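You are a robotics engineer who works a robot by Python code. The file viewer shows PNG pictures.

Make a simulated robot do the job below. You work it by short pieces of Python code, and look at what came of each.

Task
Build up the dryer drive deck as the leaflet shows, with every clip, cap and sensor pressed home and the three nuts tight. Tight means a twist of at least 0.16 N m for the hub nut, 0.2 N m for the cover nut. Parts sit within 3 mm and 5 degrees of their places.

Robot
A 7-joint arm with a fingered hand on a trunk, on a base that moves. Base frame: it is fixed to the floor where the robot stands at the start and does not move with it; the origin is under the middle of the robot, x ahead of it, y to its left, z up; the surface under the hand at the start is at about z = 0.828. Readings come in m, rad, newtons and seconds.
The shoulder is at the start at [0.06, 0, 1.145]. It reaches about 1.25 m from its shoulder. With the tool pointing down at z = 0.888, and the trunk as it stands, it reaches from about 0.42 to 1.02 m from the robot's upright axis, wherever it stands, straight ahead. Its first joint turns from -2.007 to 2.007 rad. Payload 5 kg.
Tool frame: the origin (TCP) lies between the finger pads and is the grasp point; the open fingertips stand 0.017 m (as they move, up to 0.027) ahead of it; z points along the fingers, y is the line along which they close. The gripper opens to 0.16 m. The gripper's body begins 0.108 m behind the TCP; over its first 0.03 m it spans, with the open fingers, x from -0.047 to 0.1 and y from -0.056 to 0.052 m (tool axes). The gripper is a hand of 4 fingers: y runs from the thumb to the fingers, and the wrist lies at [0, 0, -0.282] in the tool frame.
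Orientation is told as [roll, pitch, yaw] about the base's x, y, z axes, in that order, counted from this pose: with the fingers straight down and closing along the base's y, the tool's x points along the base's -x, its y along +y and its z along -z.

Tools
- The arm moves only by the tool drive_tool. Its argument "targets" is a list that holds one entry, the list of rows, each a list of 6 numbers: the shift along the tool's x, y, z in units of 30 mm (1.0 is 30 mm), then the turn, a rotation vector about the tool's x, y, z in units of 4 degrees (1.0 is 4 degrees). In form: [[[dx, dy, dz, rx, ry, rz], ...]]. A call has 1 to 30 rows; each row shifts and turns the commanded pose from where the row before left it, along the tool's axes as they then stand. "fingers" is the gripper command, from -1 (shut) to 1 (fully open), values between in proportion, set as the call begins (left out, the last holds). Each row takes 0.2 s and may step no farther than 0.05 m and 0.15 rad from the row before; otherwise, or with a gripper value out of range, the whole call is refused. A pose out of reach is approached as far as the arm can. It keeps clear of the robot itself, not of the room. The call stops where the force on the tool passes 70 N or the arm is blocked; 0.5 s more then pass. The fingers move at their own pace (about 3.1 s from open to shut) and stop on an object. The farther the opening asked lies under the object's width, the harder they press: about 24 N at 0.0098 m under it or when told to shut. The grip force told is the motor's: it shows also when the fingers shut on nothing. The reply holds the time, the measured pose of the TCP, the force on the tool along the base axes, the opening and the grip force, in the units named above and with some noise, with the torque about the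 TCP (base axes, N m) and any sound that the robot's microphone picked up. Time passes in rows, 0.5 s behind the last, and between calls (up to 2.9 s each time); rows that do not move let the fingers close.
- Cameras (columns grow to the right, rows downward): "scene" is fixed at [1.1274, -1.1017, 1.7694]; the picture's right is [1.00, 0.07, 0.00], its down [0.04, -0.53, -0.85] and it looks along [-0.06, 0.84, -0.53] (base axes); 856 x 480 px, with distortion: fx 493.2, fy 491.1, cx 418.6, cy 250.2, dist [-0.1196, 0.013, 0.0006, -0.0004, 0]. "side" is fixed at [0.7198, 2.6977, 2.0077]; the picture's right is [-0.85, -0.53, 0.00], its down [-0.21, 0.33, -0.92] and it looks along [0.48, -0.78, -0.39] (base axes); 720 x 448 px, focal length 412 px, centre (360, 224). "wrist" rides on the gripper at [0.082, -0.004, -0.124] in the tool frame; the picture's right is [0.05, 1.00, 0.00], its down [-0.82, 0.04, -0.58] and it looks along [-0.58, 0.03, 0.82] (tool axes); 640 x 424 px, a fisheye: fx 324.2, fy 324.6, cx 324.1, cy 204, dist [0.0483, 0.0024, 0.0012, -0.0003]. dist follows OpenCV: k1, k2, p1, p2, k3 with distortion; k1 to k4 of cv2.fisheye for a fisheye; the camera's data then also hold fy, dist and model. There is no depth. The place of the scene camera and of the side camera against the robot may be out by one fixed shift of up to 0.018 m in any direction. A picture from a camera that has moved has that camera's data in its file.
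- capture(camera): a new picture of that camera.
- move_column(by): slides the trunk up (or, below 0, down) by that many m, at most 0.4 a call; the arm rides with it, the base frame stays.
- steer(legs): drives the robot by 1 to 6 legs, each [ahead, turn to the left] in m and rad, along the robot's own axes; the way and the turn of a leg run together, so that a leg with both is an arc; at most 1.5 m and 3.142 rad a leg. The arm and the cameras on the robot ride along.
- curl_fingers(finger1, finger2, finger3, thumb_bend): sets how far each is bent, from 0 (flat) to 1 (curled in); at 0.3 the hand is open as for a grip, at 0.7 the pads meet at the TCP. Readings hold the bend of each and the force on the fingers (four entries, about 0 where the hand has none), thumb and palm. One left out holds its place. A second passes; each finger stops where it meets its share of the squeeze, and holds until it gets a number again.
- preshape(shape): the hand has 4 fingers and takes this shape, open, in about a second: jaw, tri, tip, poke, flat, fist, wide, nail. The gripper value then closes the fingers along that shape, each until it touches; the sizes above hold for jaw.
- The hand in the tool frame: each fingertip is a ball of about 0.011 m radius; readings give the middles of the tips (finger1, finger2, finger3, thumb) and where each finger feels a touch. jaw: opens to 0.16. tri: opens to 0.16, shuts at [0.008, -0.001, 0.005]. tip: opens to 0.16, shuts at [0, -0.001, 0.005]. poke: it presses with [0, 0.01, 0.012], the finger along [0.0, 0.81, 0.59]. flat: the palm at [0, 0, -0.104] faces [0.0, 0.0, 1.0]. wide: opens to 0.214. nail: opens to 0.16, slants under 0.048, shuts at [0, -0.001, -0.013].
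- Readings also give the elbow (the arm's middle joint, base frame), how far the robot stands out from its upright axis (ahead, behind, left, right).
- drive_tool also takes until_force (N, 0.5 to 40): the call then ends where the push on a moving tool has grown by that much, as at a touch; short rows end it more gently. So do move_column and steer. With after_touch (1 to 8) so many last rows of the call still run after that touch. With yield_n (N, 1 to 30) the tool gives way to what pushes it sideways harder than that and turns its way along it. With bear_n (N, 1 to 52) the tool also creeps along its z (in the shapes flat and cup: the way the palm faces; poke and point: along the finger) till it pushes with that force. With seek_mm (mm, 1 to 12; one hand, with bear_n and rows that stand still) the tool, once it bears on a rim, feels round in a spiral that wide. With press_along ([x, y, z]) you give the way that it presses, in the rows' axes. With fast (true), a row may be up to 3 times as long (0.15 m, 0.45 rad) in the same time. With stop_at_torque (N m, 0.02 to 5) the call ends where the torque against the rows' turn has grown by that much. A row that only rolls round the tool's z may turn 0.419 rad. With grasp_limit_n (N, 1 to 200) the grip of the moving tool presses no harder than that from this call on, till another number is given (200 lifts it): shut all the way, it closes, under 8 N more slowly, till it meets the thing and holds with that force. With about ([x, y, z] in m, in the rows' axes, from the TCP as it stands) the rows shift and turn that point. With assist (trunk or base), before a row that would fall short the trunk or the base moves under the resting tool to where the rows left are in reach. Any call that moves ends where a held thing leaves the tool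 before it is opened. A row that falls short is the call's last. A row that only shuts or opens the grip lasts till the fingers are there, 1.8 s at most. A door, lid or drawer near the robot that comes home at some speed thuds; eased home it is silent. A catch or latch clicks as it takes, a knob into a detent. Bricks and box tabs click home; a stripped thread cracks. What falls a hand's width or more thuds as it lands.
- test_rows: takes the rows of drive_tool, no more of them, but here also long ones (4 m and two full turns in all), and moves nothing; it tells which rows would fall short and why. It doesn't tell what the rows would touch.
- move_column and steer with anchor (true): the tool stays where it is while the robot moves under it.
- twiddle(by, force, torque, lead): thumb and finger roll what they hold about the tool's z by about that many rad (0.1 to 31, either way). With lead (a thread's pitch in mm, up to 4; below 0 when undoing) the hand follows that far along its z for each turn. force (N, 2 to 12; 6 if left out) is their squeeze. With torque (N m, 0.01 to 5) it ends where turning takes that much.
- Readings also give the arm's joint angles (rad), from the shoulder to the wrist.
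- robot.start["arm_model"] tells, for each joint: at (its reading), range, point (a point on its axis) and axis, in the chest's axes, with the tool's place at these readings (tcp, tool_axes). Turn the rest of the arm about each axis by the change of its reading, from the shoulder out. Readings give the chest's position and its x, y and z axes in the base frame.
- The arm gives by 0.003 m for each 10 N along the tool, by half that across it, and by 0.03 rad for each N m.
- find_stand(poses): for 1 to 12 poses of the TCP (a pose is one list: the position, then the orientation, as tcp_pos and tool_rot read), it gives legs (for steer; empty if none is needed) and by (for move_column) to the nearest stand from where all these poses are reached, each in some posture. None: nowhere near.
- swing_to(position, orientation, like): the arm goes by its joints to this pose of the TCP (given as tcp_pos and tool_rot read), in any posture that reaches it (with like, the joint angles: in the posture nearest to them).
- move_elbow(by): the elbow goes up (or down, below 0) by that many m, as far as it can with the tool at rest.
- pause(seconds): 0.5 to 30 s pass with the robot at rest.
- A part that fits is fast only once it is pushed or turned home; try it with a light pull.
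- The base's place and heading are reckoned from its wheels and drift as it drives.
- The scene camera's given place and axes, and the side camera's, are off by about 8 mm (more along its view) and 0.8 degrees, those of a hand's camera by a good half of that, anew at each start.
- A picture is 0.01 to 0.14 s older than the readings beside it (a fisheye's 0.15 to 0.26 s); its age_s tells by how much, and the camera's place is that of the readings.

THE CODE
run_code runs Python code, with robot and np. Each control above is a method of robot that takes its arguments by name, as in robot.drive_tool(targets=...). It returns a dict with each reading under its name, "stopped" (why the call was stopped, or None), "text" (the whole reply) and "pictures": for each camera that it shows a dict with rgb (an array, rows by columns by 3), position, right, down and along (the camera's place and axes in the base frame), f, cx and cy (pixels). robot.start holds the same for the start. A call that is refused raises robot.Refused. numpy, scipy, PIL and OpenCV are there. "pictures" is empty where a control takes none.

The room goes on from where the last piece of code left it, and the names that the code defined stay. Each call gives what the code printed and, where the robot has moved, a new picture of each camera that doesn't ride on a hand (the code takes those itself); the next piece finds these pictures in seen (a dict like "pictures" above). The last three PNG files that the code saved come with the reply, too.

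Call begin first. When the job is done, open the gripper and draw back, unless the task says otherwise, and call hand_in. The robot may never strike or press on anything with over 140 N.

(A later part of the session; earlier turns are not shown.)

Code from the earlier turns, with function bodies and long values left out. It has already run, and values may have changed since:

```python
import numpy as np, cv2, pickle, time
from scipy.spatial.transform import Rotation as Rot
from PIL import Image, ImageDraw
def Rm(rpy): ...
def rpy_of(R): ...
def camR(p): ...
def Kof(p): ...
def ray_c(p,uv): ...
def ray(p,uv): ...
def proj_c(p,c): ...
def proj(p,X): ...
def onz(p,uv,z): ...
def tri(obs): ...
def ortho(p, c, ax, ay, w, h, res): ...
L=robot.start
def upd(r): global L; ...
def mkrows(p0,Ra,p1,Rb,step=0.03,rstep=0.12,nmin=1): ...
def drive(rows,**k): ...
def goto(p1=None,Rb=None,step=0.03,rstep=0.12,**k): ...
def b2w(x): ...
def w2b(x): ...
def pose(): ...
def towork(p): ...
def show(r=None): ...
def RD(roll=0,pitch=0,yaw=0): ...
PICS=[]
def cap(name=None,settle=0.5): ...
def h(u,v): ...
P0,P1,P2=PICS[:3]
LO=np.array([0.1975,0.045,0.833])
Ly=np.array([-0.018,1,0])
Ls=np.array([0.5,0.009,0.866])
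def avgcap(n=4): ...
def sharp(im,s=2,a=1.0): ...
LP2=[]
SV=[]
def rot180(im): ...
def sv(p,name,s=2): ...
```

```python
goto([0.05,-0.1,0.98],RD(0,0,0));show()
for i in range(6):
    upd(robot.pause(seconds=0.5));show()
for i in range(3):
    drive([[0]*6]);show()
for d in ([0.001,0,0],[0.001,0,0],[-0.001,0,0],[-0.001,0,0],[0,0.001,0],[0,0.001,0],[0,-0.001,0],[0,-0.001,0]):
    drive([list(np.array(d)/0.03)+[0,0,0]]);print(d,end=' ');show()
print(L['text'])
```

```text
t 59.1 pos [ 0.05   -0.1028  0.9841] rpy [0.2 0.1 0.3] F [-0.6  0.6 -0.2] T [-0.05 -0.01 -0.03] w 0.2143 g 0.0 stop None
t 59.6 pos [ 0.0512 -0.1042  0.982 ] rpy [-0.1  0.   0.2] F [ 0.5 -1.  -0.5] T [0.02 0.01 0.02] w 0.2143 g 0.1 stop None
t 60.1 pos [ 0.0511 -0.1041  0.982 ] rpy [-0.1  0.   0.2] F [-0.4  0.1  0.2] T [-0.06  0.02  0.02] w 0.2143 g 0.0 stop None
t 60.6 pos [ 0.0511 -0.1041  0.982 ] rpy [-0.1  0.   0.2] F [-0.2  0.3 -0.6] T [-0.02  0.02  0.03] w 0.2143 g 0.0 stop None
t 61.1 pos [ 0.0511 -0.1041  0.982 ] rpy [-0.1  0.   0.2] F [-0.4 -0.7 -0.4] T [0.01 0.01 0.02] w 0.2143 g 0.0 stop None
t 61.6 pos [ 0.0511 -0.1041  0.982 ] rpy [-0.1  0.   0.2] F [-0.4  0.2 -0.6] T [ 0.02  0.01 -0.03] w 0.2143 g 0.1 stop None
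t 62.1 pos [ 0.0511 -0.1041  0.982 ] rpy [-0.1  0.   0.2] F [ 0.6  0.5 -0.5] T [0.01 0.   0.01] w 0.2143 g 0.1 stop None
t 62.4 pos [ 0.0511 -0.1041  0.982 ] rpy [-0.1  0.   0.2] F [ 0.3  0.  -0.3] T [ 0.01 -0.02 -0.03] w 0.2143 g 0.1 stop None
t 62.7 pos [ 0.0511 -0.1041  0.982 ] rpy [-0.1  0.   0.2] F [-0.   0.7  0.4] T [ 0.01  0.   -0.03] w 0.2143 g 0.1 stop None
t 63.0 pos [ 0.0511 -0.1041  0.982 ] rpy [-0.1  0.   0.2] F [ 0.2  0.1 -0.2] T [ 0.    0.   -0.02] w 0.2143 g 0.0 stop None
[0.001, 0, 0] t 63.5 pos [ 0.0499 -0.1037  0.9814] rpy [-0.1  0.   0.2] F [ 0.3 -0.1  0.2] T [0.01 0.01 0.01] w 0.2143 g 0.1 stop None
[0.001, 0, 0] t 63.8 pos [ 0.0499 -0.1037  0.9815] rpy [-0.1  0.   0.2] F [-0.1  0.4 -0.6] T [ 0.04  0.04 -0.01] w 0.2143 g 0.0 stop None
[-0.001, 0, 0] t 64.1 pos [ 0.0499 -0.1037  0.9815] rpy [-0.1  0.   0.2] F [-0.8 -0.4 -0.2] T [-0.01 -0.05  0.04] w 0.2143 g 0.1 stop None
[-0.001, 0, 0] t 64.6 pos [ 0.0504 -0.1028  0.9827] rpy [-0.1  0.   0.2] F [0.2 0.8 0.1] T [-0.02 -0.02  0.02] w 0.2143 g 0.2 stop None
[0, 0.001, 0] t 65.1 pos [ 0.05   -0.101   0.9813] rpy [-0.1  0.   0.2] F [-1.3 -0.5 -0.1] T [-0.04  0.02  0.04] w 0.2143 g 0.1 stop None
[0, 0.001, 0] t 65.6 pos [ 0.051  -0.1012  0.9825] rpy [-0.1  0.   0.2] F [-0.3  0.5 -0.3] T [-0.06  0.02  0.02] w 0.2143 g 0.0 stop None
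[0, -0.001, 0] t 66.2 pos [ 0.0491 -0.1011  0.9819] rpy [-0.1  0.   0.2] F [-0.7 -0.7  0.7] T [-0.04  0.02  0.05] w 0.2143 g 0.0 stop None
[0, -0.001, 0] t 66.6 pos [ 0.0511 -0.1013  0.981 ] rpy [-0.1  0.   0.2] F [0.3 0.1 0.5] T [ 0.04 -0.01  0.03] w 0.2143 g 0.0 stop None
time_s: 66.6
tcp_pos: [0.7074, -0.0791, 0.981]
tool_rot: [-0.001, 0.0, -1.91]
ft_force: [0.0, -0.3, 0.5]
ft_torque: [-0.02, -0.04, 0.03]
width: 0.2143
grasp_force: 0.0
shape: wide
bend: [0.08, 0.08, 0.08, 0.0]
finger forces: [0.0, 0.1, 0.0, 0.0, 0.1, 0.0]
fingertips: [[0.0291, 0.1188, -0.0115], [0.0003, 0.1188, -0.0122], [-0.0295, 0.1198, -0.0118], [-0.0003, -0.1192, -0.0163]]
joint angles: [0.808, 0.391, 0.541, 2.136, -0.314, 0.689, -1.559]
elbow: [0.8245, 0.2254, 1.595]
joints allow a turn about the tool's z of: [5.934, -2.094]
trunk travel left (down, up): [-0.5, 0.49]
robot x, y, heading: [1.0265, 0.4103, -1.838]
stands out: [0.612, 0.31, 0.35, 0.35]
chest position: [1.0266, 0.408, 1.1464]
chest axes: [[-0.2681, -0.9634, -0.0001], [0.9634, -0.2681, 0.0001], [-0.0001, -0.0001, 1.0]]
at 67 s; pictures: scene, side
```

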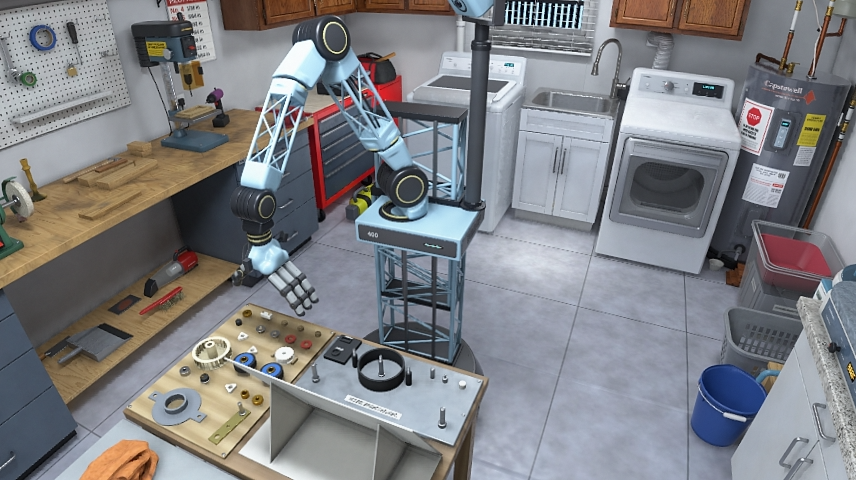

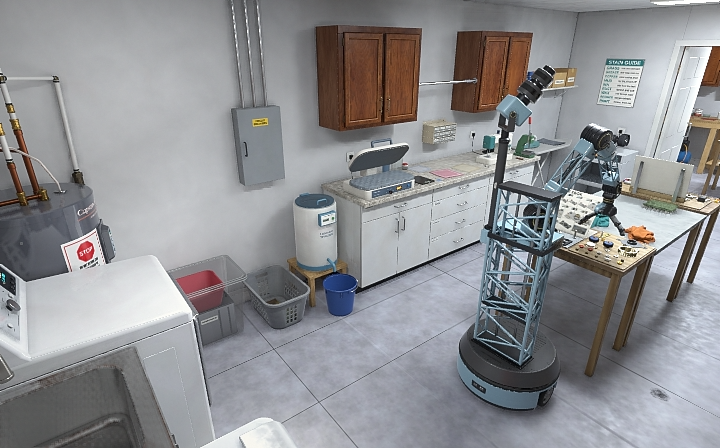

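```python
for p in PICS[1:]:
    print(p['id'],(p['position']-p['tcp'])@p['R'], np.degrees(Rot.from_matrix((PICS[1]['R'].T@camR(PICS[1])).T@p['R'].T@camR(p)).as_rotvec()))
# dead-reckoned commanded pose
CP,CR=pose(); CP=np.array([0.0503,-0.1025,0.9818])
HIST=[]
def drive(rows,**k):
    global CP,CR
    r=upd(robot.drive_tool(targets=[rows],**k))
    for row in rows:
        row=np.array(row);CP=CP+CR@row[:3]*0.03;CR=CR@Rot.from_rotvec(row[3:]*np.radians(4)).as_matrix()
    p,R=pose()
    HIST.append((r['time_s'],CP.copy(),CR.copy(),p,R,r['stopped']))
    return r
def goto(p1=None,Rb=None,step=0.03,rstep=0.12,**k):
    p1=CP if p1 is None else np.array(p1,float); Rb=CR if Rb is None else Rb
    rows=mkrows(CP,CR,p1,Rb,step,rstep)
    for i in range(0,len(rows),30):
        r=drive(rows[i:i+30],**k)
        if r['stopped']: print('STOP',r['stopped']);break
    return r
def err():
    p,R=pose();return (p-CP)*1000,np.degrees(Rot.from_matrix(R@CR.T).as_rotvec())
_cap=cap
def cap(name=None,settle=0.5):
    p=_cap(name,settle);p['CP']=CP.copy();p['CR']=CR.copy();return p
CAL=[]
for pos,rpy in [([0.07,-0.1,0.94],(0,0,0)),([0.07,-0.1,1.0],(0,0,-45)),([0.07,-0.1,0.94],(0,0,-90)),([0.07,-0.12,0.95],(0,15,-135)),([0.07,-0.12,0.95],(0,0,-180)),([0.07,-0.1,1.0],(0,20,-90)),([0.0,-0.1,0.94],(0,-15,0)),([0.07,-0.1,0.94],(0,0,45)),([0.07,-0.1,0.94],(0,0,90)),([0.07,-0.1,1.0],(0,20,60)),([0.07,-0.1,0.97],(15,0,0)),([0.07,-0.1,0.97],(-15,10,0)),([0.04,-0.08,0.92],(0,0,0))]:
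    goto(pos,RD(*rpy));p=avgcap(2);CAL.append(p);print(p['id'],*err(),L['joint angles'])
im=np.vstack([np.hstack([CAL[i*3+j]['rgb'] for j in range(3)]) for i in range(4)])
Image.fromarray(im).save('a.png')
```

```text
1 [ 0.0817 -0.0049 -0.1245] [ 0.  0. -0.]
2 [ 0.0826 -0.0059 -0.1236] [ 0.0215  0.1779 -0.046 ]
3 [ 0.0824 -0.0035 -0.1235] [ 0.1138 -0.0678 -0.1375]
4 [ 0.0818 -0.0043 -0.1244] [-0.1193 -0.0224 -0.1299]
5 [ 0.0821 -0.0031 -0.1224] [-0.0451  0.089  -0.0725]
6 [ 0.08   -0.0052 -0.1244] [-0.0475  0.1728 -0.1544]
7 [ 0.0804 -0.005  -0.1227] [ 0.1404  0.0709 -0.0883]
8 [ 0.0808 -0.0048 -0.1229] [-0.0381  0.0661 -0.0535]
9 [ 0.0811 -0.0019 -0.1232] [ 0.0482 -0.1369 -0.0538]
10 [ 0.081  -0.0037 -0.1236] [-0.1247  0.0181 -0.0814]
11 [ 0.0804 -0.004  -0.1238] [-0.1173 -0.0442 -0.1471]
12 [ 0.0805 -0.0037 -0.122 ] [-0.0095 -0.1077 -0.0921]
13 [ 0.0815 -0.0039 -0.1232] [ 0.0135  0.0807 -0.1034]
14 [ 0.08   -0.0049 -0.1244] [ 0.013   0.1071 -0.0664]
15 [-1.1109  0.4402 -0.4   ] [-0.0573 -0.0001  0.1651] [0.742, 0.483, 0.49, 2.11, -0.38, 0.632, -1.491]
16 [1.3913 0.2697 1.3   ] [-0.2431  0.0001 -0.0416] [0.623, 0.36, 0.342, 2.08, -0.183, 0.728, -0.878]
17 [-1.0966  1.2945  0.1   ] [-0.     -0.0573 -0.0864] [0.443, 0.438, 0.129, 2.112, -0.098, 0.597, -0.173]
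18 [1.2647 0.056  0.2   ] [ 0.046   0.1106 -0.034 ] [0.66, 0.408, 0.197, 2.169, 0.349, 0.501, 0.073]
19 [ 1.2104 -0.3879 -1.6   ] [0.0572 0.0574 0.1311] [0.164, 0.438, -0.241, 2.093, 0.176, 0.628, 1.114]
20 [-0.956   0.6015 -0.1   ] [-0.0611  0.0001 -0.1437] [0.724, 0.428, 0.279, 2.011, 0.271, 0.871, -0.578]
21 [ 0.0199 -0.5176 -0.4   ] [ 0.1109  0.1029 -0.1492] [0.86, 0.307, 0.482, 2.438, -0.284, 0.188, -1.642]
22 [ 0.0117 -0.3277  0.3   ] [-0.162   0.0811 -0.0296] [0.867, 0.52, 0.648, 2.112, -0.51, 0.665, -2.157]
23 [ 0.2466 -0.9871  1.8   ] [-0.2291  0.0575 -0.1099] [1.009, 0.586, 0.834, 2.112, -0.672, 0.726, -2.8]
24 [0.6055 1.5821 1.3   ] [-0.1229  0.0091 -0.2277] [0.689, 0.494, 0.644, 2.007, -0.7, 1.047, -2.166]
25 [ 1.0944 -0.6852 -0.2   ] [-0.2746  0.2296 -0.1782] [0.976, 0.518, 0.641, 2.04, -0.082, 0.761, -1.824]
26 [ 0.684  -0.7252 -0.8   ] [-0.0678 -0.0305 -0.1095] [0.482, 0.48, 0.356, 2.019, -0.565, 0.909, -1.265]
27 [ 0.9444 -0.1067  2.9   ] [ 0.0574  0.0572 -0.236 ] [0.705, 0.464, 0.463, 2.199, -0.384, 0.559, -1.45]
at 98 s; pictures: scene, side, a.png
```

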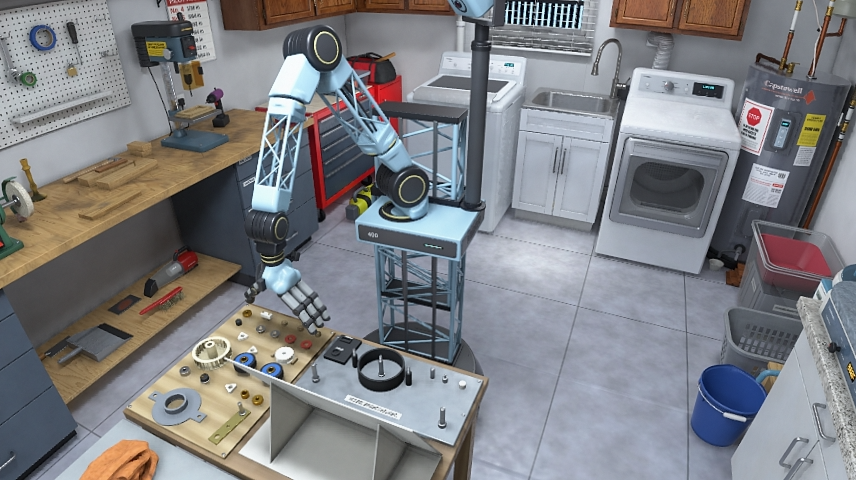

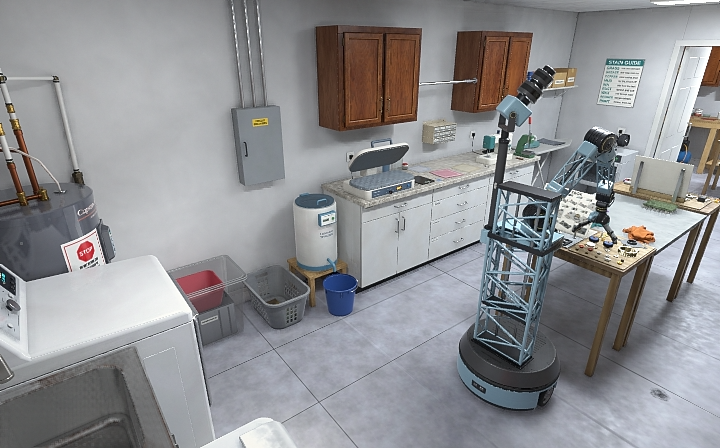

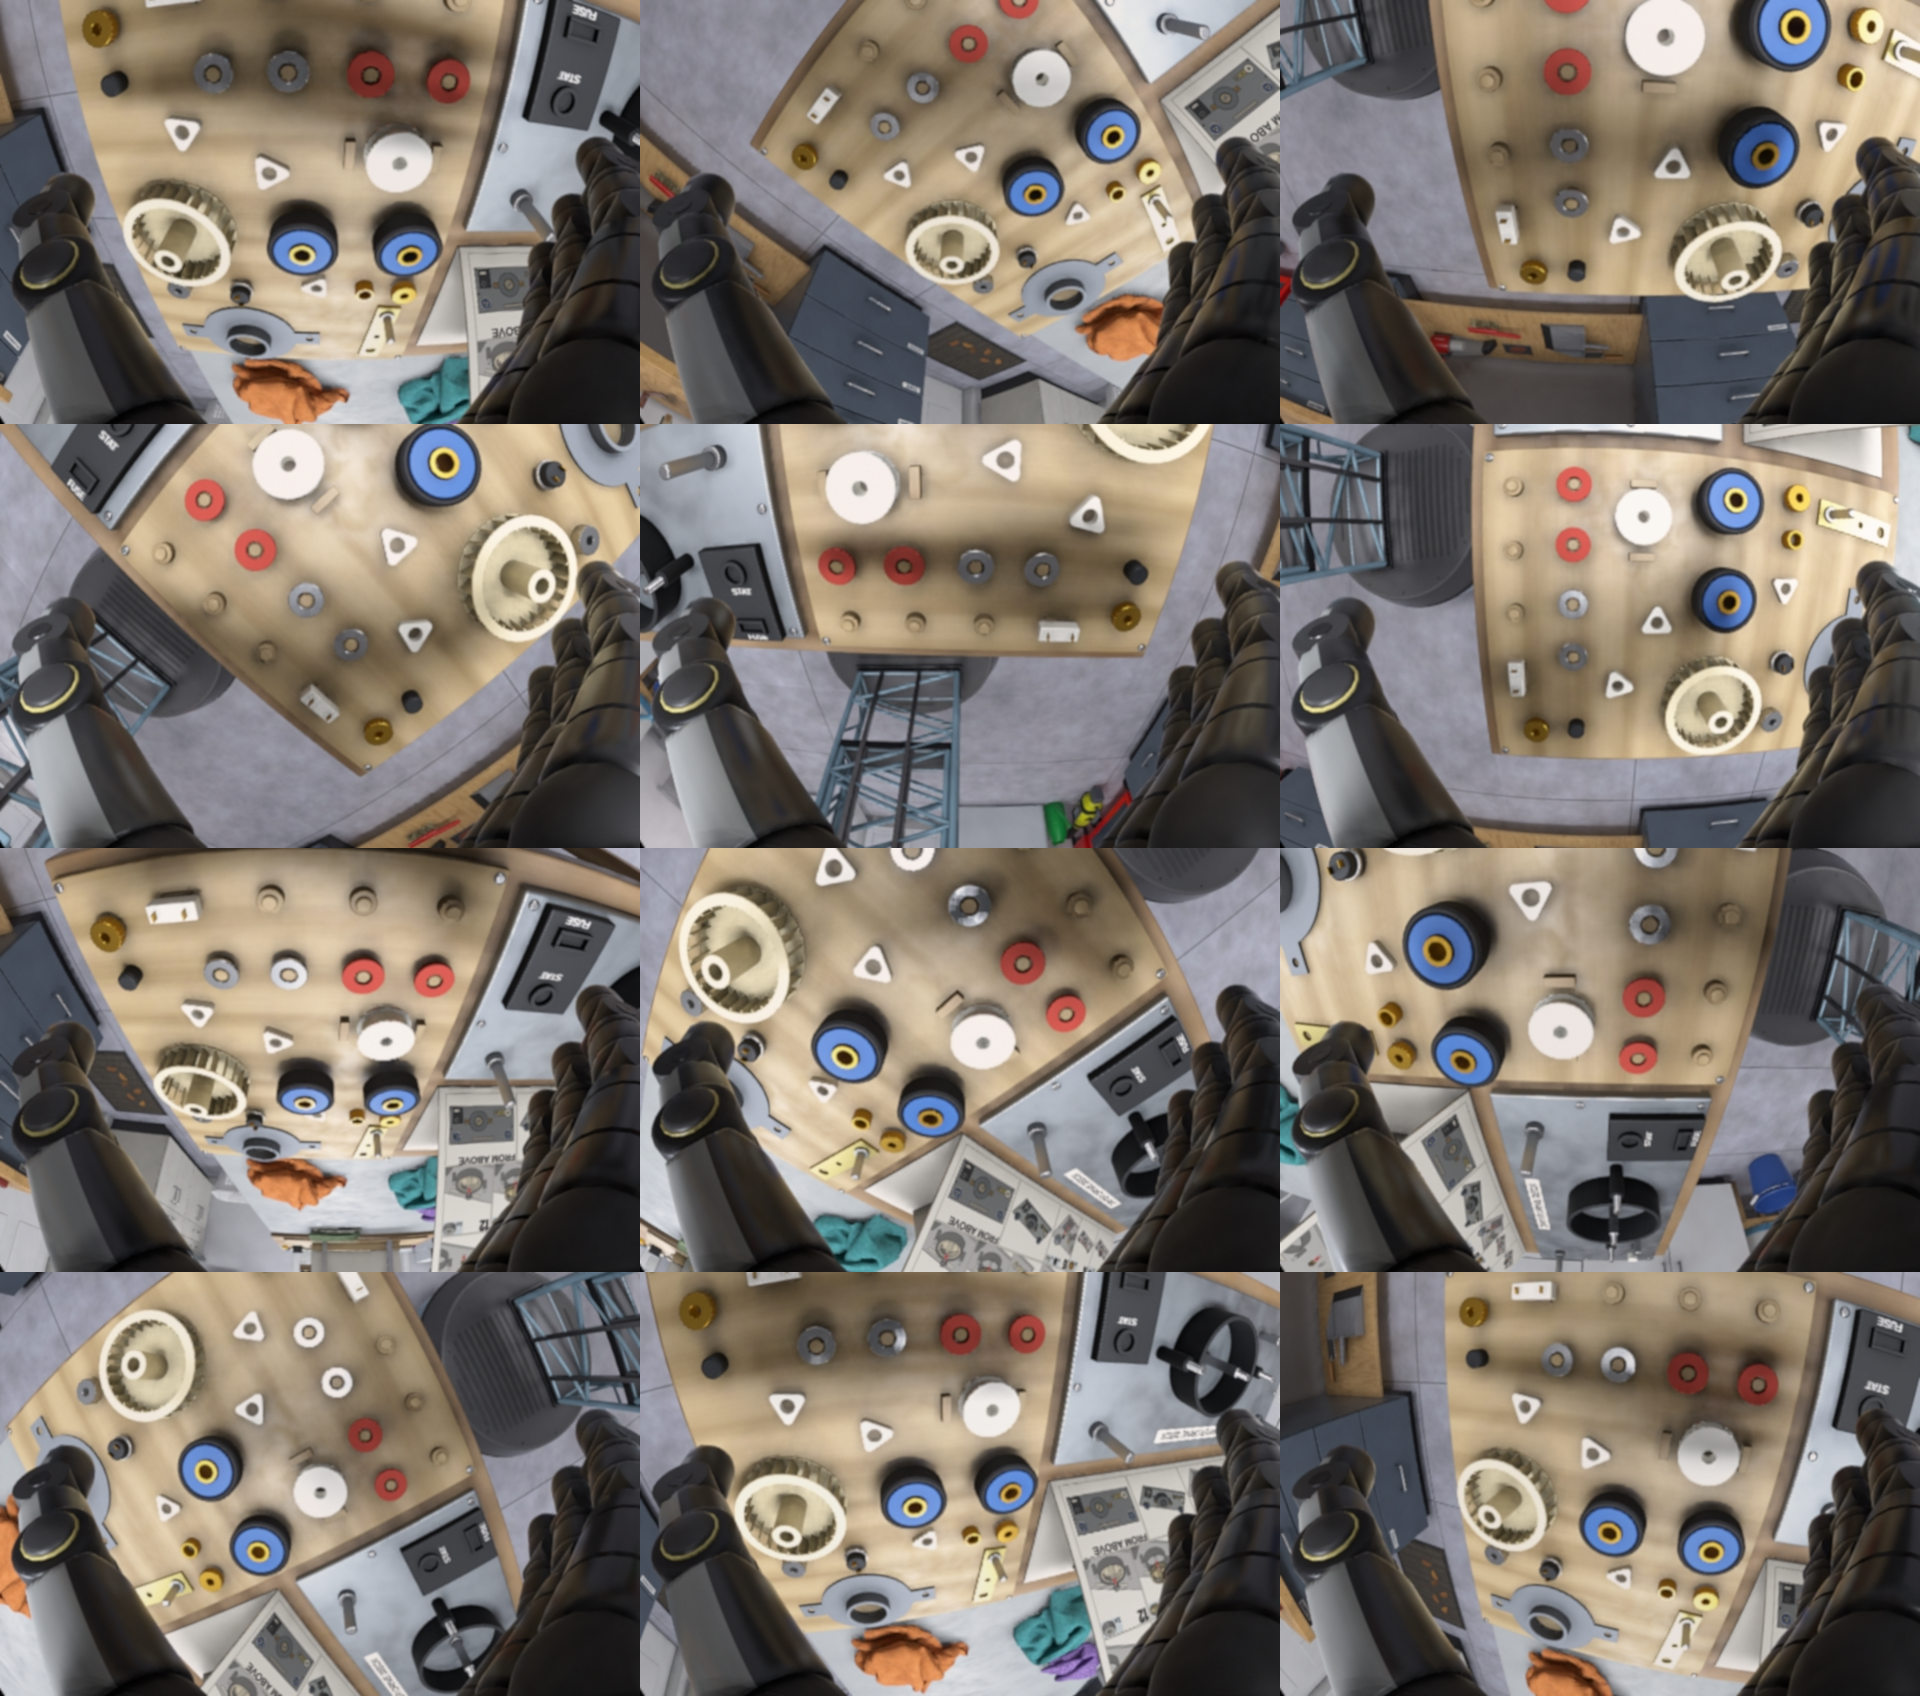

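```python
for p in CAL:
    print(p['id'],((p['position']-p['CP'])@p['CR']*1000).round(2), np.degrees(Rot.from_matrix((CAL[0]['CR'].T@camR(CAL[0])).T@p['CR'].T@camR(p)).as_rotvec()).round(3))
a,b,c=SV[:3]
feat=dict(red1=[(b,h(945,58)),(c,h(934,381)),(SV[3],h(381,327))],red2=[(b,h(823,40)),(c,h(813,376)),(SV[3],h(269,329))],
st1=[(b,h(691,30)),(c,h(680,373)),(SV[3],h(175,329))],st2=[(b,h(562,28)),(c,h(550,371)),(SV[3],h(100,332))],
blue1=[(a,h(952,59)),(b,h(941,386)),(c,h(890,696))],blue2=[(a,h(727,31)),(b,h(714,379)),(c,h(694,705))],
pul=[(b,h(891,187)),(c,h(865,526)),(SV[3],h(332,468))],clipA=[(b,h(481,135)),(c,h(478,472))],clipB=[(b,h(643,221)),(c,h(632,557))],clipC=[(a,h(745,240)),(b,h(727,546)),(c,h(705,791))],
bush=[(a,h(867,253)),(b,h(841,555)),(c,h(802,796))],nutA=[(a,h(961,264)),(b,h(929,557)),(c,h(878,792))],hubnut=[(a,h(371,262)),(b,h(381,561)),(c,h(416,799))],
stat=[(a,h(541,255)),(b,h(538,567))],hub=[(a,h(410,34)),(b,h(395,391)),(c,h(423,721))],cap=[(b,h(368,44)),(c,h(358,374))],
covtop=[(a,h(529,503)),(b,h(536,749))],covh1=[(a,h(365,486)),(b,h(391,723))],covh2=[(a,h(717,495)),(b,h(697,738))],
armstud=[(a,h(963,382)),(b,h(915,679))],armh1=[(a,h(906,476)),(b,h(864,719))],armh2=[(a,h(889,549)),(b,h(847,771))],
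nutB=[(c,h(345,269)),(CAL[0],(98,27)),(CAL[4],(1126-640,617-424))],fuse=[(c,h(491,227)),(CAL[4],(1058-640,633-424)),(CAL[6],(172,911-848))],
shR=[(SV[3],h(606,611)),(SV[4],h(268,579)),(a,h(1192,5))],shL=[(SV[5],h(742,603)),(P2,h(1140,243))],motor=[(SV[3],h(1016,409)),(SV[4],h(605,394))],
studR=[(SV[3],h(807,400)),(SV[4],h(380,384))],studL=[(SV[4],h(840,393)),(SV[5],h(383,380))],pivot=[(SV[4],h(946,259)),(SV[5],h(533,231))],pin=[(SV[4],h(1010,262)),(SV[5],h(629,232))],pad=[(SV[4],h(1085,271)),(SV[5],h(757,233))],
sockS=[(SV[3],h(610,332)),(SV[4],h(274,326))],sockF=[(SV[3],h(614,191)),(SV[4],h(262,196))])
F0={}
for n,o in feat.items():
    X,e=tri(o);F0[n]=X;print(n,X,np.round(e,1).tolist())
```

```text
15 [  80.48   -5.   -123.3 ] [-0. -0.  0.]
16 [  80.23   -4.63 -124.4 ] [-0.082 -0.276  0.037]
17 [  80.78   -5.62 -124.5 ] [ 0.067 -0.123  0.141]
18 [  81.82   -4.2  -123.95] [-0.044 -0.13   0.062]
19 [  82.59   -4.18 -122.4 ] [ 0.049 -0.007  0.118]
20 [  80.85   -3.4  -123.6 ] [-0.006 -0.022  0.441]
21 [  80.17   -3.97 -122.94] [-0.055 -0.141  0.273]
22 [  81.59   -4.67 -122.5 ] [ 0.107 -0.112  0.149]
23 [  81.86   -3.57 -124.5 ] [ 0.267 -0.154  0.236]
24 [  80.61   -3.74 -124.65] [ 0.104 -0.129  0.365]
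25 [  79.78   -4.65 -123.62] [ 0.206 -0.244  0.136]
26 [  80.38   -4.57 -124.02] [-0.015 -0.194  0.163]
27 [  81.18   -4.09 -125.2 ] [ 0.091 -0.12   0.411]
red1 [ 0.0375 -0.016   0.8467] [[0.4, -0.4], [-0.7, -0.8], [0.4, 1.0]]
red2 [ 0.0388 -0.0711  0.8463] [[0.7, -0.1], [-0.8, -0.5], [0.2, 0.5]]
st1 [ 0.0399 -0.1261  0.8449] [[0.4, -0.1], [-0.6, -1.2], [0.2, 1.1]]
st2 [ 0.0415 -0.1787  0.8441] [[0.3, 0.3], [-0.2, -1.4], [0.0, 0.9]]
blue1 [ 0.1776 -0.0235  0.872 ] [[0.6, -0.0], [-0.1, -0.1], [-0.4, -0.1]]
blue2 [ 0.1796 -0.1131  0.8721] [[0.5, 0.1], [0.4, -0.2], [-0.7, 0.0]]
pul [ 0.1004 -0.0433  0.8547] [[0.5, -0.1], [-0.6, -1.0], [0.2, 1.0]]
clipA [ 0.0874 -0.2093  0.8428] [[0.4, 0.0], [-0.4, -0.1]]
clipB [ 0.1214 -0.1417  0.8458] [[0.2, -0.0], [-0.2, -0.1]]
clipC [ 0.2552 -0.0991  0.8461] [[0.7, -0.2], [0.1, 0.3], [-0.6, -0.2]]
bush [ 0.2568 -0.0486  0.8505] [[1.3, -0.1], [0.3, 0.1], [-1.2, -0.2]]
nutA [ 0.2573 -0.006   0.8515] [[1.1, 0.1], [0.3, -0.3], [-1.1, -0.1]]
hubnut [ 0.2689 -0.25    0.8524] [[-0.3, -0.2], [0.5, 0.2], [-0.2, -0.1]]
stat [ 0.2656 -0.1796  0.8526] [[-0.1, -0.0], [0.1, 0.0]]
hub [ 0.1874 -0.2274  0.8848] [[-0.9, -0.2], [0.5, 0.2], [0.3, -0.2]]
cap [ 0.0466 -0.2613  0.8467] [[0.3, 0.1], [-0.3, -0.1]]
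covtop [ 0.3661 -0.1826  0.8507] [[0.1, -0.1], [-0.1, 0.1]]
covh1 [ 0.3659 -0.259   0.8424] [[-0.3, -0.0], [0.3, 0.0]]
covh2 [ 0.362  -0.1038  0.842 ] [[0.1, -0.1], [-0.1, 0.1]]
armstud [ 0.3041 -0.016   0.8789] [[0.5, -0.0], [-0.5, -0.0]]
armh1 [ 0.3508 -0.0196  0.8443] [[0.3, -0.1], [-0.3, 0.0]]
armh2 [ 0.3852 -0.0226  0.8447] [[0.5, -0.0], [-0.5, -0.0]]
nutB [ 0.001  -0.2791  0.827 ] [[-2.8, -1.3], [0.7, 2.2], [-2.3, -0.1]]
fuse [-0.0144 -0.2082  0.8377] [[-2.5, 1.4], [-2.9, 0.3], [-0.9, -0.4]]
shR [0.1338 0.0836 0.8972] [[0.8, 0.6], [0.0, 0.3], [-0.9, -0.6]]
shL [0.1229 0.4335 0.8967] [[-0.7, -5.0], [0.1, 4.1]]
motor [0.0417 0.2267 0.9029] [[-0.0, 0.9], [0.1, -1.0]]
studR [0.0435 0.1482 0.8983] [[0.0, 0.5], [0.0, -0.5]]
studL [0.0403 0.3055 0.9005] [[-0.1, 1.9], [0.0, -1.9]]
pivot [-0.006   0.3517  0.8699] [[-0.1, 1.1], [-0.0, -1.2]]
pin [-0.0068  0.3853  0.8623] [[-0.2, 1.8], [0.0, -2.1]]
pad [-0.0076  0.4339  0.8504] [[-0.1, 0.8], [-0.0, -1.0]]
sockS [0.0349 0.08   0.8526] [[0.1, 0.6], [-0.0, -0.5]]
sockF [-0.02    0.0796  0.8538] [[0.1, -0.1], [-0.1, 0.2]]
at 98 s; pictures: none, as the robot has not moved
```

```python
from scipy.optimize import least_squares
from scipy import ndimage as ndi
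def chan(p,mode):
    k='ch_'+mode
    if k not in p:
        f=p['rgb'].astype(np.float32)
        if mode=='red': g=(f[...,0]-f[...,1])[...,None]
        elif mode=='blue': g=f[...,2:3]
        elif mode=='gray': g=f.mean(2,keepdims=True)
        elif mode=='rb': g=(f[...,0]-f[...,2])[...,None]
        else: g=f
        p[k]=g
    return p[k]
def contour(cam,C,r,h,ang):
    n=np.c_[np.cos(ang),np.sin(ang),0*ang];P=np.array(C[:3])+r*n
    near=((cam-P)*n).sum(1)>0
    if h: P[near,2]-=h
    return P,n,near
def edges(p,C,r,h=0,tol=3,n=48,mode='rgb',sign=0,side=None,ang=None,gmin=3):
    ang=np.arange(n)*2*np.pi/n if ang is None else ang
    P,nn,near=contour(p['position'],C,r,h,ang)
    uv=proj(p,P);t=proj(p,P+1e-4*np.c_[-nn[:,1],nn[:,0],0*ang])-uv;t/=np.linalg.norm(t,axis=1)[:,None]
    no=np.c_[t[:,1],-t[:,0]];o=proj(p,P+1e-4*nn)-uv;no*=np.sign((no*o).sum(1))[:,None]
    s=np.arange(-tol-1,tol+1.01,0.25)
    g=chan(p,mode);prof=0
    for w in(-1,0,1):
        S=(uv[:,None]+s[None,:,None]*no[:,None]+w*0.7*t[:,None])
        prof=prof+np.stack([ndi.map_coordinates(g[...,c],[S[...,1],S[...,0]],order=1,mode='nearest') for c in range(g.shape[2])],-1)/3
    d=ndi.gaussian_filter1d(prof,2.5,axis=1,order=1,mode='nearest')*4
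    m=np.linalg.norm(d,axis=2) if sign==0 else sign*d.mean(2)
    i=m[:,4:-4].argmax(1)+4;k=np.arange(len(ang))
    a,b,c=m[k,i-1],m[k,i],m[k,i+1]
    off=s[i]+0.25*np.clip(0.5*(a-c)/(a-2*b+c-1e-9),-1,1)
    pts=uv+off[:,None]*no
    ok=(b>gmin)&(b>=a)&(b>=c)&(pts[:,0]>3)&(pts[:,0]<636)&(pts[:,1]>3)&(pts[:,1]<420)
    if side=='far': ok&=~near
    if side=='near': ok&=near
    return dict(pts=pts[ok],no=no[ok],ang=ang[ok],near=near[ok],g=b[ok])
def eres(p,e,C,r,h=0):
    ang=e['ang'];P=np.array(C[:3])+r*np.c_[np.cos(ang),np.sin(ang),0*ang];P[e['near'],2]-=h
    return ((proj(p,P)-e['pts'])*e['no']).sum(1)
def fit1(p,C,r,h=0,tols=(6,3,2),fixr=False,**k):
    x=np.r_[C[:2],r]
    for tol in tols:
        e=edges(p,[x[0],x[1],C[2]],x[2],h,tol,**k)
        if len(e['ang'])<8: return None
        s=least_squares(lambda y:np.r_[eres(p,e,[y[0],y[1],C[2]],y[2],h),(y[2]-r)*(1e6 if fixr else 0)],x,loss='soft_l1',f_scale=0.3,x_scale=1e-3);x=s.x
    e['res']=eres(p,e,[x[0],x[1],C[2]],x[2],h);e['x']=x
    return e
VIEWS=CAL+SV[:4]
CIRC=dict(red1=[0.0375,-0.016,0.8467,0.015,0.002,'red',-1],red2=[0.0388,-0.0711,0.8463,0.015,0.002,'red',-1],
 blue1=[0.1776,-0.0235,0.870,0.0225,0,'blue',-1],blue2=[0.1796,-0.1131,0.870,0.0225,0,'blue',-1],pul=[0.1004,-0.0433,0.8547,0.024,0,'blue',-1],hub=[0.1874,-0.2274,0.8848,0.0115,0,'gray',-1])
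OBS=[]
for i,p in enumerate(VIEWS):
    for n,c in CIRC.items():
        e=fit1(p,c[:3],c[3],c[4],mode=c[5],sign=c[6],tols=(8,4,2))
        if e is None or len(e['ang'])<30: continue
        rms=np.sqrt(np.mean(e['res']**2))
        print(p['id'],n,(e['x']*1000).round(1),len(e['ang']),round(rms,2),end=' | ')
        if rms<0.45: OBS.append((i,n,e))
    print()
```

```text
15 red1 [ 34.5 -16.4  15.8] 48 0.21 | 15 red2 [ 36.  -71.7  15.9] 48 0.2 | 15 blue1 [174.1 -23.4  23.9] 48 0.08 | 15 blue2 [ 176.2 -113.3   23.9] 48 0.08 | 15 pul [ 97.3 -43.8  25.1] 48 0.22 | 15 hub [ 181.9 -226.9   13. ] 48 0.18 | 
16 red2 [ 38.1 -69.2  15.8] 48 0.09 | 16 blue1 [175.8 -20.3  23.7] 48 0.07 | 16 blue2 [ 178.3 -110.    23.8] 48 0.08 | 16 pul [ 99.1 -41.1  25. ] 48 0.18 | 16 hub [ 185.  -224.    13.1] 48 0.18 | 
17 red2 [ 41.7 -66.8  15.9] 48 0.12 | 17 blue1 [180.  -17.6  23.8] 34 0.07 | 17 blue2 [ 182.7 -107.3   23.9] 48 0.17 | 17 pul [103.2 -38.4  25.1] 39 0.08 | 17 hub [ 193.6 -237.4   11.9] 31 0.97 | 
18 red1 [ 43.5 -15.2  15.8] 48 0.1 | 18 red2 [ 44.8 -70.6  15.9] 48 0.07 | 18 blue2 [ 186.8 -112.    23.9] 48 0.07 | 18 pul [106.8 -42.7  25.2] 48 0.2 | 18 hub [ 193.9 -227.    13.1] 48 0.25 | 
19 red1 [ 47.2 -19.9  15.6] 48 0.2 | 19 red2 [ 48.6 -74.7  15.8] 48 0.12 | 
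20 red1 [ 42.7 -14.9  15.7] 48 0.08 | 20 red2 [ 44.  -70.2  15.8] 48 0.06 | 20 blue1 [183.4 -21.7  23.9] 48 0.06 | 20 blue2 [ 185.6 -112.    24.1] 48 0.09 | 20 pul [105.8 -42.2  25.2] 48 0.18 | 20 hub [ 192.2 -227.1   13.1] 48 0.22 | 
21 red1 [ 32.6 -16.4  15.4] 48 0.13 | 21 red2 [ 34.3 -71.   15.5] 48 0.1 | 21 blue1 [169.2 -23.6  23.5] 48 0.23 | 21 blue2 [ 171.3 -112.4   23.4] 48 0.11 | 21 pul [ 94.1 -43.6  25.2] 48 0.35 | 21 hub [ 177.8 -225.1   13.9] 44 0.87 | 
22 red1 [ 35.1 -21.7  15.6] 48 0.17 | 22 red2 [ 36.6 -76.7  15.7] 48 0.18 | 22 blue1 [173.8 -29.5  23.7] 48 0.08 | 22 blue2 [ 175.7 -118.7   23.6] 48 0.07 | 22 pul [ 97.4 -49.4  25.1] 48 0.19 | 22 hub [ 181.1 -231.4   12.8] 48 0.16 | 
23 red1 [ 37.8 -23.9  15.7] 48 0.13 | 23 red2 [ 39.2 -79.2  15.7] 48 0.16 | 23 blue1 [177.7 -32.4  23.8] 48 0.07 | 23 blue2 [ 179.5 -121.8   23.7] 48 0.08 | 23 pul [100.8 -52.1  25.1] 48 0.16 | 
24 red1 [ 36.2 -18.1  15.8] 48 0.12 | 24 red2 [ 37.5 -73.6  15.9] 48 0.09 | 24 blue1 [176.9 -25.7  24. ] 48 0.06 | 24 blue2 [ 178.8 -115.8   23.8] 48 0.06 | 24 pul [ 99.4 -45.9  25.2] 48 0.24 | 24 hub [ 184.7 -229.9   12.8] 48 0.27 | 
25 red1 [ 34.4 -17.7  15.6] 48 0.11 | 25 red2 [ 35.9 -72.8  15.8] 48 0.14 | 25 blue1 [173.7 -24.9  23.8] 48 0.08 | 25 blue2 [ 175.8 -114.6   23.8] 48 0.05 | 25 pul [ 97.1 -45.2  25. ] 48 0.19 | 25 hub [ 181.4 -228.3   13.1] 48 0.2 | 
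26 red1 [ 35.3 -14.1  15.9] 48 0.19 | 26 red2 [ 36.9 -69.5  16. ] 48 0.19 | 26 blue1 [175.4 -20.7  23.9] 48 0.05 | 26 blue2 [ 177.7 -110.8   23.9] 48 0.07 | 26 pul [ 98.3 -41.4  25. ] 48 0.52 | 26 hub [ 183.8 -224.8   13.1] 48 0.13 | 
27 red1 [ 33.9 -16.3  15.7] 48 0.32 | 27 red2 [ 35.4 -71.5  15.7] 48 0.22 | 27 blue1 [173.1 -23.2  23.9] 48 0.1 | 27 blue2 [ 175.  -113.    23.8] 48 0.1 | 27 pul [ 96.2 -43.6  25.3] 48 0.27 | 27 hub [ 184.4 -228.7   16.8] 33 1.15 | 
9 blue1 [177.8 -23.   23.9] 46 0.06 | 9 blue2 [ 180.2 -113.    23.9] 32 0.08 | 9 hub [ 187.4 -227.2   12.8] 39 0.2 | 
10 red1 [ 36.9 -15.6  15.7] 48 0.09 | 10 red2 [ 38.3 -71.1  15.8] 43 0.07 | 10 blue1 [178.3 -22.7  24.1] 48 0.13 | 10 blue2 [ 180.5 -113.1   24.1] 48 0.17 | 10 pul [100.4 -43.3  25.3] 48 0.26 | 10 hub [ 187.6 -227.8   12.9] 45 0.49 | 
11 red1 [ 38.3 -14.3  15.8] 48 0.09 | 11 red2 [ 39.8 -70.1  16. ] 48 0.16 | 11 blue1 [179.8 -21.2  24.2] 48 0.08 | 11 blue2 [ 181.9 -112.3   24.2] 48 0.07 | 11 pul [101.7 -42.   25.5] 48 0.15 | 11 hub [ 187.8 -227.8   13.1] 48 0.3 | 
12 red1 [ 37.4 -16.9  15.7] 48 0.11 | 12 red2 [ 38.7 -72.2  15.6] 48 0.09 | 12 blue1 [176.8 -23.   23.9] 48 0.06 | 12 pul [ 99.7 -43.6  25.3] 48 0.38 | 12 hub [ 185.3 -218.2    2.5] 38 0.91 |
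at 98 s; pictures: none, as the robot has not moved
```

```python
# nominal mount
Tn=np.mean([(p['position']-p['tcp'])@p['R'] for p in PICS],0)
Rn=Rot.from_matrix([p['R'].T@camR(p) for p in PICS]).mean().as_matrix()
print(Tn,Rn)
def toolprior(p):
    Ra=camR(p)@Rn.T;pa=p['position']-Ra@Tn
    Rs=[Ra,p['R']]+([p['CR']] if 'CR' in p else []);R=Rot.from_matrix(Rs).mean().as_matrix()
    ps=[p['position']-R@Tn,p['tcp']]+([p['CP']] if 'CP' in p else [])
    return np.mean(ps,0),R,len(ps)
def withpose(p,t,R,Tc,Rc):
    q=dict(p);q['position']=t+R@Tc;M=R@Rc;q['right'],q['down'],q['along']=M.T;q['t']=t;q['Rt']=R;return q
names=list(CIRC);PRI=[toolprior(p) for p in VIEWS]
def unpack(x):
    Tc=Tn+x[:3]*1e-3;Rc=Rot.from_rotvec(x[3:6]*1e-3).as_matrix()@Rn
    cs={n:np.array(CIRC[n][:4])+x[6+4*k:10+4*k]*1e-3 for k,n in enumerate(names)}
    o=6+4*len(names);V=[]
    for i,p in enumerate(VIEWS):
        d=x[o+6*i:o+6*i+6]*1e-3
        V.append(withpose(p,PRI[i][0]+d[:3],Rot.from_rotvec(d[3:]).as_matrix()@PRI[i][1],Tc,Rc))
    return Tc,Rc,cs,V,x[o:].reshape(-1,6)
def resid(x):
    Tc,Rc,cs,V,D=unpack(x)
    r=[eres(V[i],e,cs[n][:3],cs[n][3],CIRC[n][4])/0.4 for i,n,e in OBS]
    r.append((D/np.array([0.55,0.55,0.55,1.2,1.2,1.2])).ravel())
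    return np.concatenate(r)
sol=least_squares(resid,np.zeros(6+4*len(names)+6*len(VIEWS)),loss='soft_l1',f_scale=2)
Tc,Rc,cs,V,D=unpack(sol.x)
cov=np.linalg.inv(sol.jac.T@sol.jac)
print('mount',sol.x[:6],np.sqrt(np.diag(cov))[:6]);print(cs);print('rms px',np.sqrt(np.mean(resid(sol.x)[:-6*len(VIEWS)]**2))*0.4)
for v,p in zip(V,VIEWS):
    s=f"{p['id']} read {((p['tcp']-v['t'])*1000).round(1)} cam {((p['position']-v['Rt']@Tn-v['t'])*1000).round(1)}"
    if 'CP' in p: s+=f" cmd {((p['CP']-v['t'])*1000).round(1)} {np.degrees(Rot.from_matrix(p['CR']@v['Rt'].T).as_rotvec()).round(2)}"
    print(s)
```

```text
[ 0.0811 -0.0043 -0.1234] [[ 0.0526 -0.8154 -0.5765]
 [ 0.9986  0.0433  0.0298]
 [ 0.0007 -0.5773  0.8165]]
mount [-7.5447 -0.2929  6.4383  2.3706  6.1442  7.1437] [0.2818 0.2175 0.801  0.5612 0.6011 1.4201]
{'red1': array([ 0.0406, -0.0176,  0.8404,  0.0156]), 'red2': array([ 0.0417, -0.0726,  0.8403,  0.0157]), 'blue1': array([ 0.1809, -0.0248,  0.8613,  0.0239]), 'blue2': array([ 0.1827, -0.1149,  0.8613,  0.0239]), 'pul': array([ 0.1033, -0.0451,  0.8471,  0.0251]), 'hub': array([ 0.1889, -0.2297,  0.8753,  0.013 ])}
rms px 0.1828788572058212
15 read [-1.2  0.6  0.3] cam [ 0.7 -0.4  0.7] cmd [-0.1  0.1  0.7] [ 0.03  0.08 -0.15]
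16 read [1.  0.5 0.2] cam [-0.1 -0.9 -0. ] cmd [-0.4  0.2 -1.1] [ 0.13 -0.03  0.05]
17 read [-0.6  1.6  0. ] cam [-0.9  0.   1. ] cmd [ 0.5  0.3 -0.1] [-0.02  0.    0.07]
18 read [ 1.  -0.   0.3] cam [0.  0.5 0.8] cmd [-0.2 -0.1  0.1] [-0.09 -0.09  0.  ]
19 read [ 0.7 -0.6 -0.9] cam [ 1.  -0.4 -0.3] cmd [-0.5 -0.2  0.7] [-0.03 -0.01 -0.02]
20 read [-1.4  0.4 -0.1] cam [ 0.5 -0.5  0.2] cmd [-0.5 -0.2  0. ] [0.01 0.05 0.19]
21 read [-0.  -0.3 -0.5] cam [ 1.   0.5 -0.2] cmd [-0.   0.2 -0.1] [-0.04  0.03  0.05]
22 read [0.6 0.1 0.4] cam [ 0.4 -0.3 -0.9] cmd [0.5 0.5 0.1] [ 0.06 -0.04  0.06]
23 read [-0.2 -0.2  1.1] cam [-1.1 -0.4  0.2] cmd [-0.4  0.7 -0.7] [ 0.17 -0.03  0.07]
24 read [0.1 1.2 0.1] cam [-0.4  0.3 -0.2] cmd [-0.5 -0.4 -1.2] [0.09 0.02 0.23]
25 read [ 0.4  0.4 -0.1] cam [ 0.4  0.2 -0. ] cmd [-0.7  1.   0.1] [ 0.15 -0.12  0.09]
26 read [ 0.  -0.2 -0.7] cam [0.3 0.3 0.7] cmd [-0.7  0.5  0.1] [0.04 0.08 0.07]
27 read [ 0.8 -0.5  1.3] cam [-0.5 -0.2  0.1] cmd [-0.2 -0.4 -1.6] [-0.09 -0.11  0.21]
9 read [ 0.4 -1.  -0.1] cam [ 0.1  1.1 -0.3]
10 read [-0.  -0.6 -0.1] cam [0.2 0.1 0. ]
11 read [-0.5 -0.5  0.3] cam [ 0.3 -0.2  0.3]
12 read [-0.1 -0.7  0.5] cam [ 0.  -0.2 -1. ]
at 98 s; pictures: none, as the robot has not moved
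```

```python
def cal(p):
    if 'raw' in p: return p
    t,R,_=toolprior(p)
    if 'CP' in p and np.linalg.norm(p['CP']-t)<0.002: t=(t*3+p['CP'])/4
    q=withpose(p,t,R,Tc,Rc);q['raw']=p;return q
VM={p['id']:dict(v,raw=p) for v,p in zip(V,VIEWS)}
def C_(p): return VM.get(p['id']) or cal(p)
F={}
for n,o in feat.items():
    X,e=tri([(C_(p),uv) for p,uv in o]);F[n]=X;print(n,X,np.abs(e).max().round(1))
goto([0.04,-0.08,0.97],RD(0,0,0))
ims=[]
for sh in('tip','nail'):
    r=upd(robot.preshape(shape=sh));print(sh,L['width'],L['fingertips'],L['bend'])
    for f in(-0.5,-1):
        drive([[0]*6]*3,fingers=f);p=cap();print(f,L['width'],L['fingertips'],L['bend'],L['grasp_force']);ims.append(p['rgb'])
Image.fromarray(np.vstack([np.hstack(ims[:2]),np.hstack(ims[2:])])).save('a.png')
```

```text
red1 [ 0.0407 -0.0176  0.8385] 0.3
red2 [ 0.0416 -0.0726  0.8387] 0.3
st1 [ 0.0424 -0.1274  0.8378] 0.4
st2 [ 0.0436 -0.1796  0.8375] 0.5
blue1 [ 0.1803 -0.0251  0.8617] 0.6
blue2 [ 0.1817 -0.1149  0.862 ] 0.6
pul [ 0.1032 -0.0451  0.8462] 0.1
clipA [ 0.0887 -0.2107  0.834 ] 0.2
clipB [ 0.1232 -0.1434  0.836 ] 0.2
clipC [ 0.2578 -0.1013  0.8347] 0.3
bush [ 0.2596 -0.0506  0.839 ] 0.6
nutA [ 0.2604 -0.0079  0.8399] 0.4
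hubnut [ 0.2708 -0.2532  0.8412] 0.3
stat [ 0.2677 -0.1821  0.8419] 0.1
hub [ 0.189  -0.2296  0.8749] 0.4
cap [ 0.0477 -0.2622  0.8389] 0.3
covtop [ 0.3696 -0.1859  0.8379] 0.2
covh1 [ 0.3689 -0.2631  0.83  ] 0.0
covh2 [ 0.3657 -0.1062  0.8291] 0.0
armstud [ 0.3075 -0.0176  0.8674] 0.2
armh1 [ 0.3546 -0.0213  0.8316] 0.0
armh2 [ 0.3896 -0.0243  0.8313] 0.2
nutB [ 0.0034 -0.2681  0.8368] 0.8
fuse [-0.0128 -0.2037  0.8433] 0.5
shR [0.1377 0.0817 0.889 ] 0.9
shL [0.1305 0.4322 0.8888] 0.0
motor [0.0459 0.2248 0.8962] 0.7
studR [0.0473 0.1469 0.8916] 0.1
studL [0.0447 0.3037 0.8913] 0.7
pivot [-0.0016  0.3503  0.8605] 0.2
pin [-0.0022  0.384   0.8525] 0.8
pad [-0.0028  0.4329  0.8402] 0.2
sockS [0.0382 0.0789 0.8464] 0.1
sockF [-0.0164  0.0787  0.8475] 0.6
tip 0.16 [[0.0298, 0.1215, -0.0109], [-0.0001, 0.0906, 0.0061], [-0.0299, 0.1207, -0.0115], [0.0001, -0.0938, 0.0045]] [0.04, 0.29, 0.04, 0.26]
-0.5 0.0391 [[0.0299, 0.1227, -0.013], [-0.0004, 0.0302, 0.0058], [-0.0296, 0.1222, -0.0127], [0.0003, -0.0326, 0.0039]] [0.02, 0.6, 0.02, 0.6] 0.1
-1 0.0002 [[0.029, 0.106, 0.0004], [-0.0003, 0.0089, 0.0048], [-0.0296, 0.1056, 0.0007], [0.0003, -0.0072, 0.0028]] [0.18, 0.71, 0.18, 0.7] 23.9
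nail 0.1601 [[0.0309, 0.1239, -0.0152], [0.0001, 0.0879, 0.0079], [-0.0299, 0.121, -0.0122], [0.0006, -0.0847, 0.0085]] [0.02, 0.31, 0.03, 0.31]
-0.5 0.0398 [[0.0298, 0.1246, -0.0146], [0.0001, 0.0299, -0.0123], [-0.0299, 0.1241, -0.0138], [0.0005, -0.033, -0.0147]] [0.01, 0.65, 0.01, 0.5] 0.1
-1 0.0 [[0.0305, 0.1042, 0.0002], [-0.0001, 0.0055, -0.0133], [-0.0299, 0.106, 0.0002], [0.0, -0.011, -0.0149]] [0.19, 0.76, 0.17, 0.86] 24.0
at 114 s; pictures: scene, side, a.png
```

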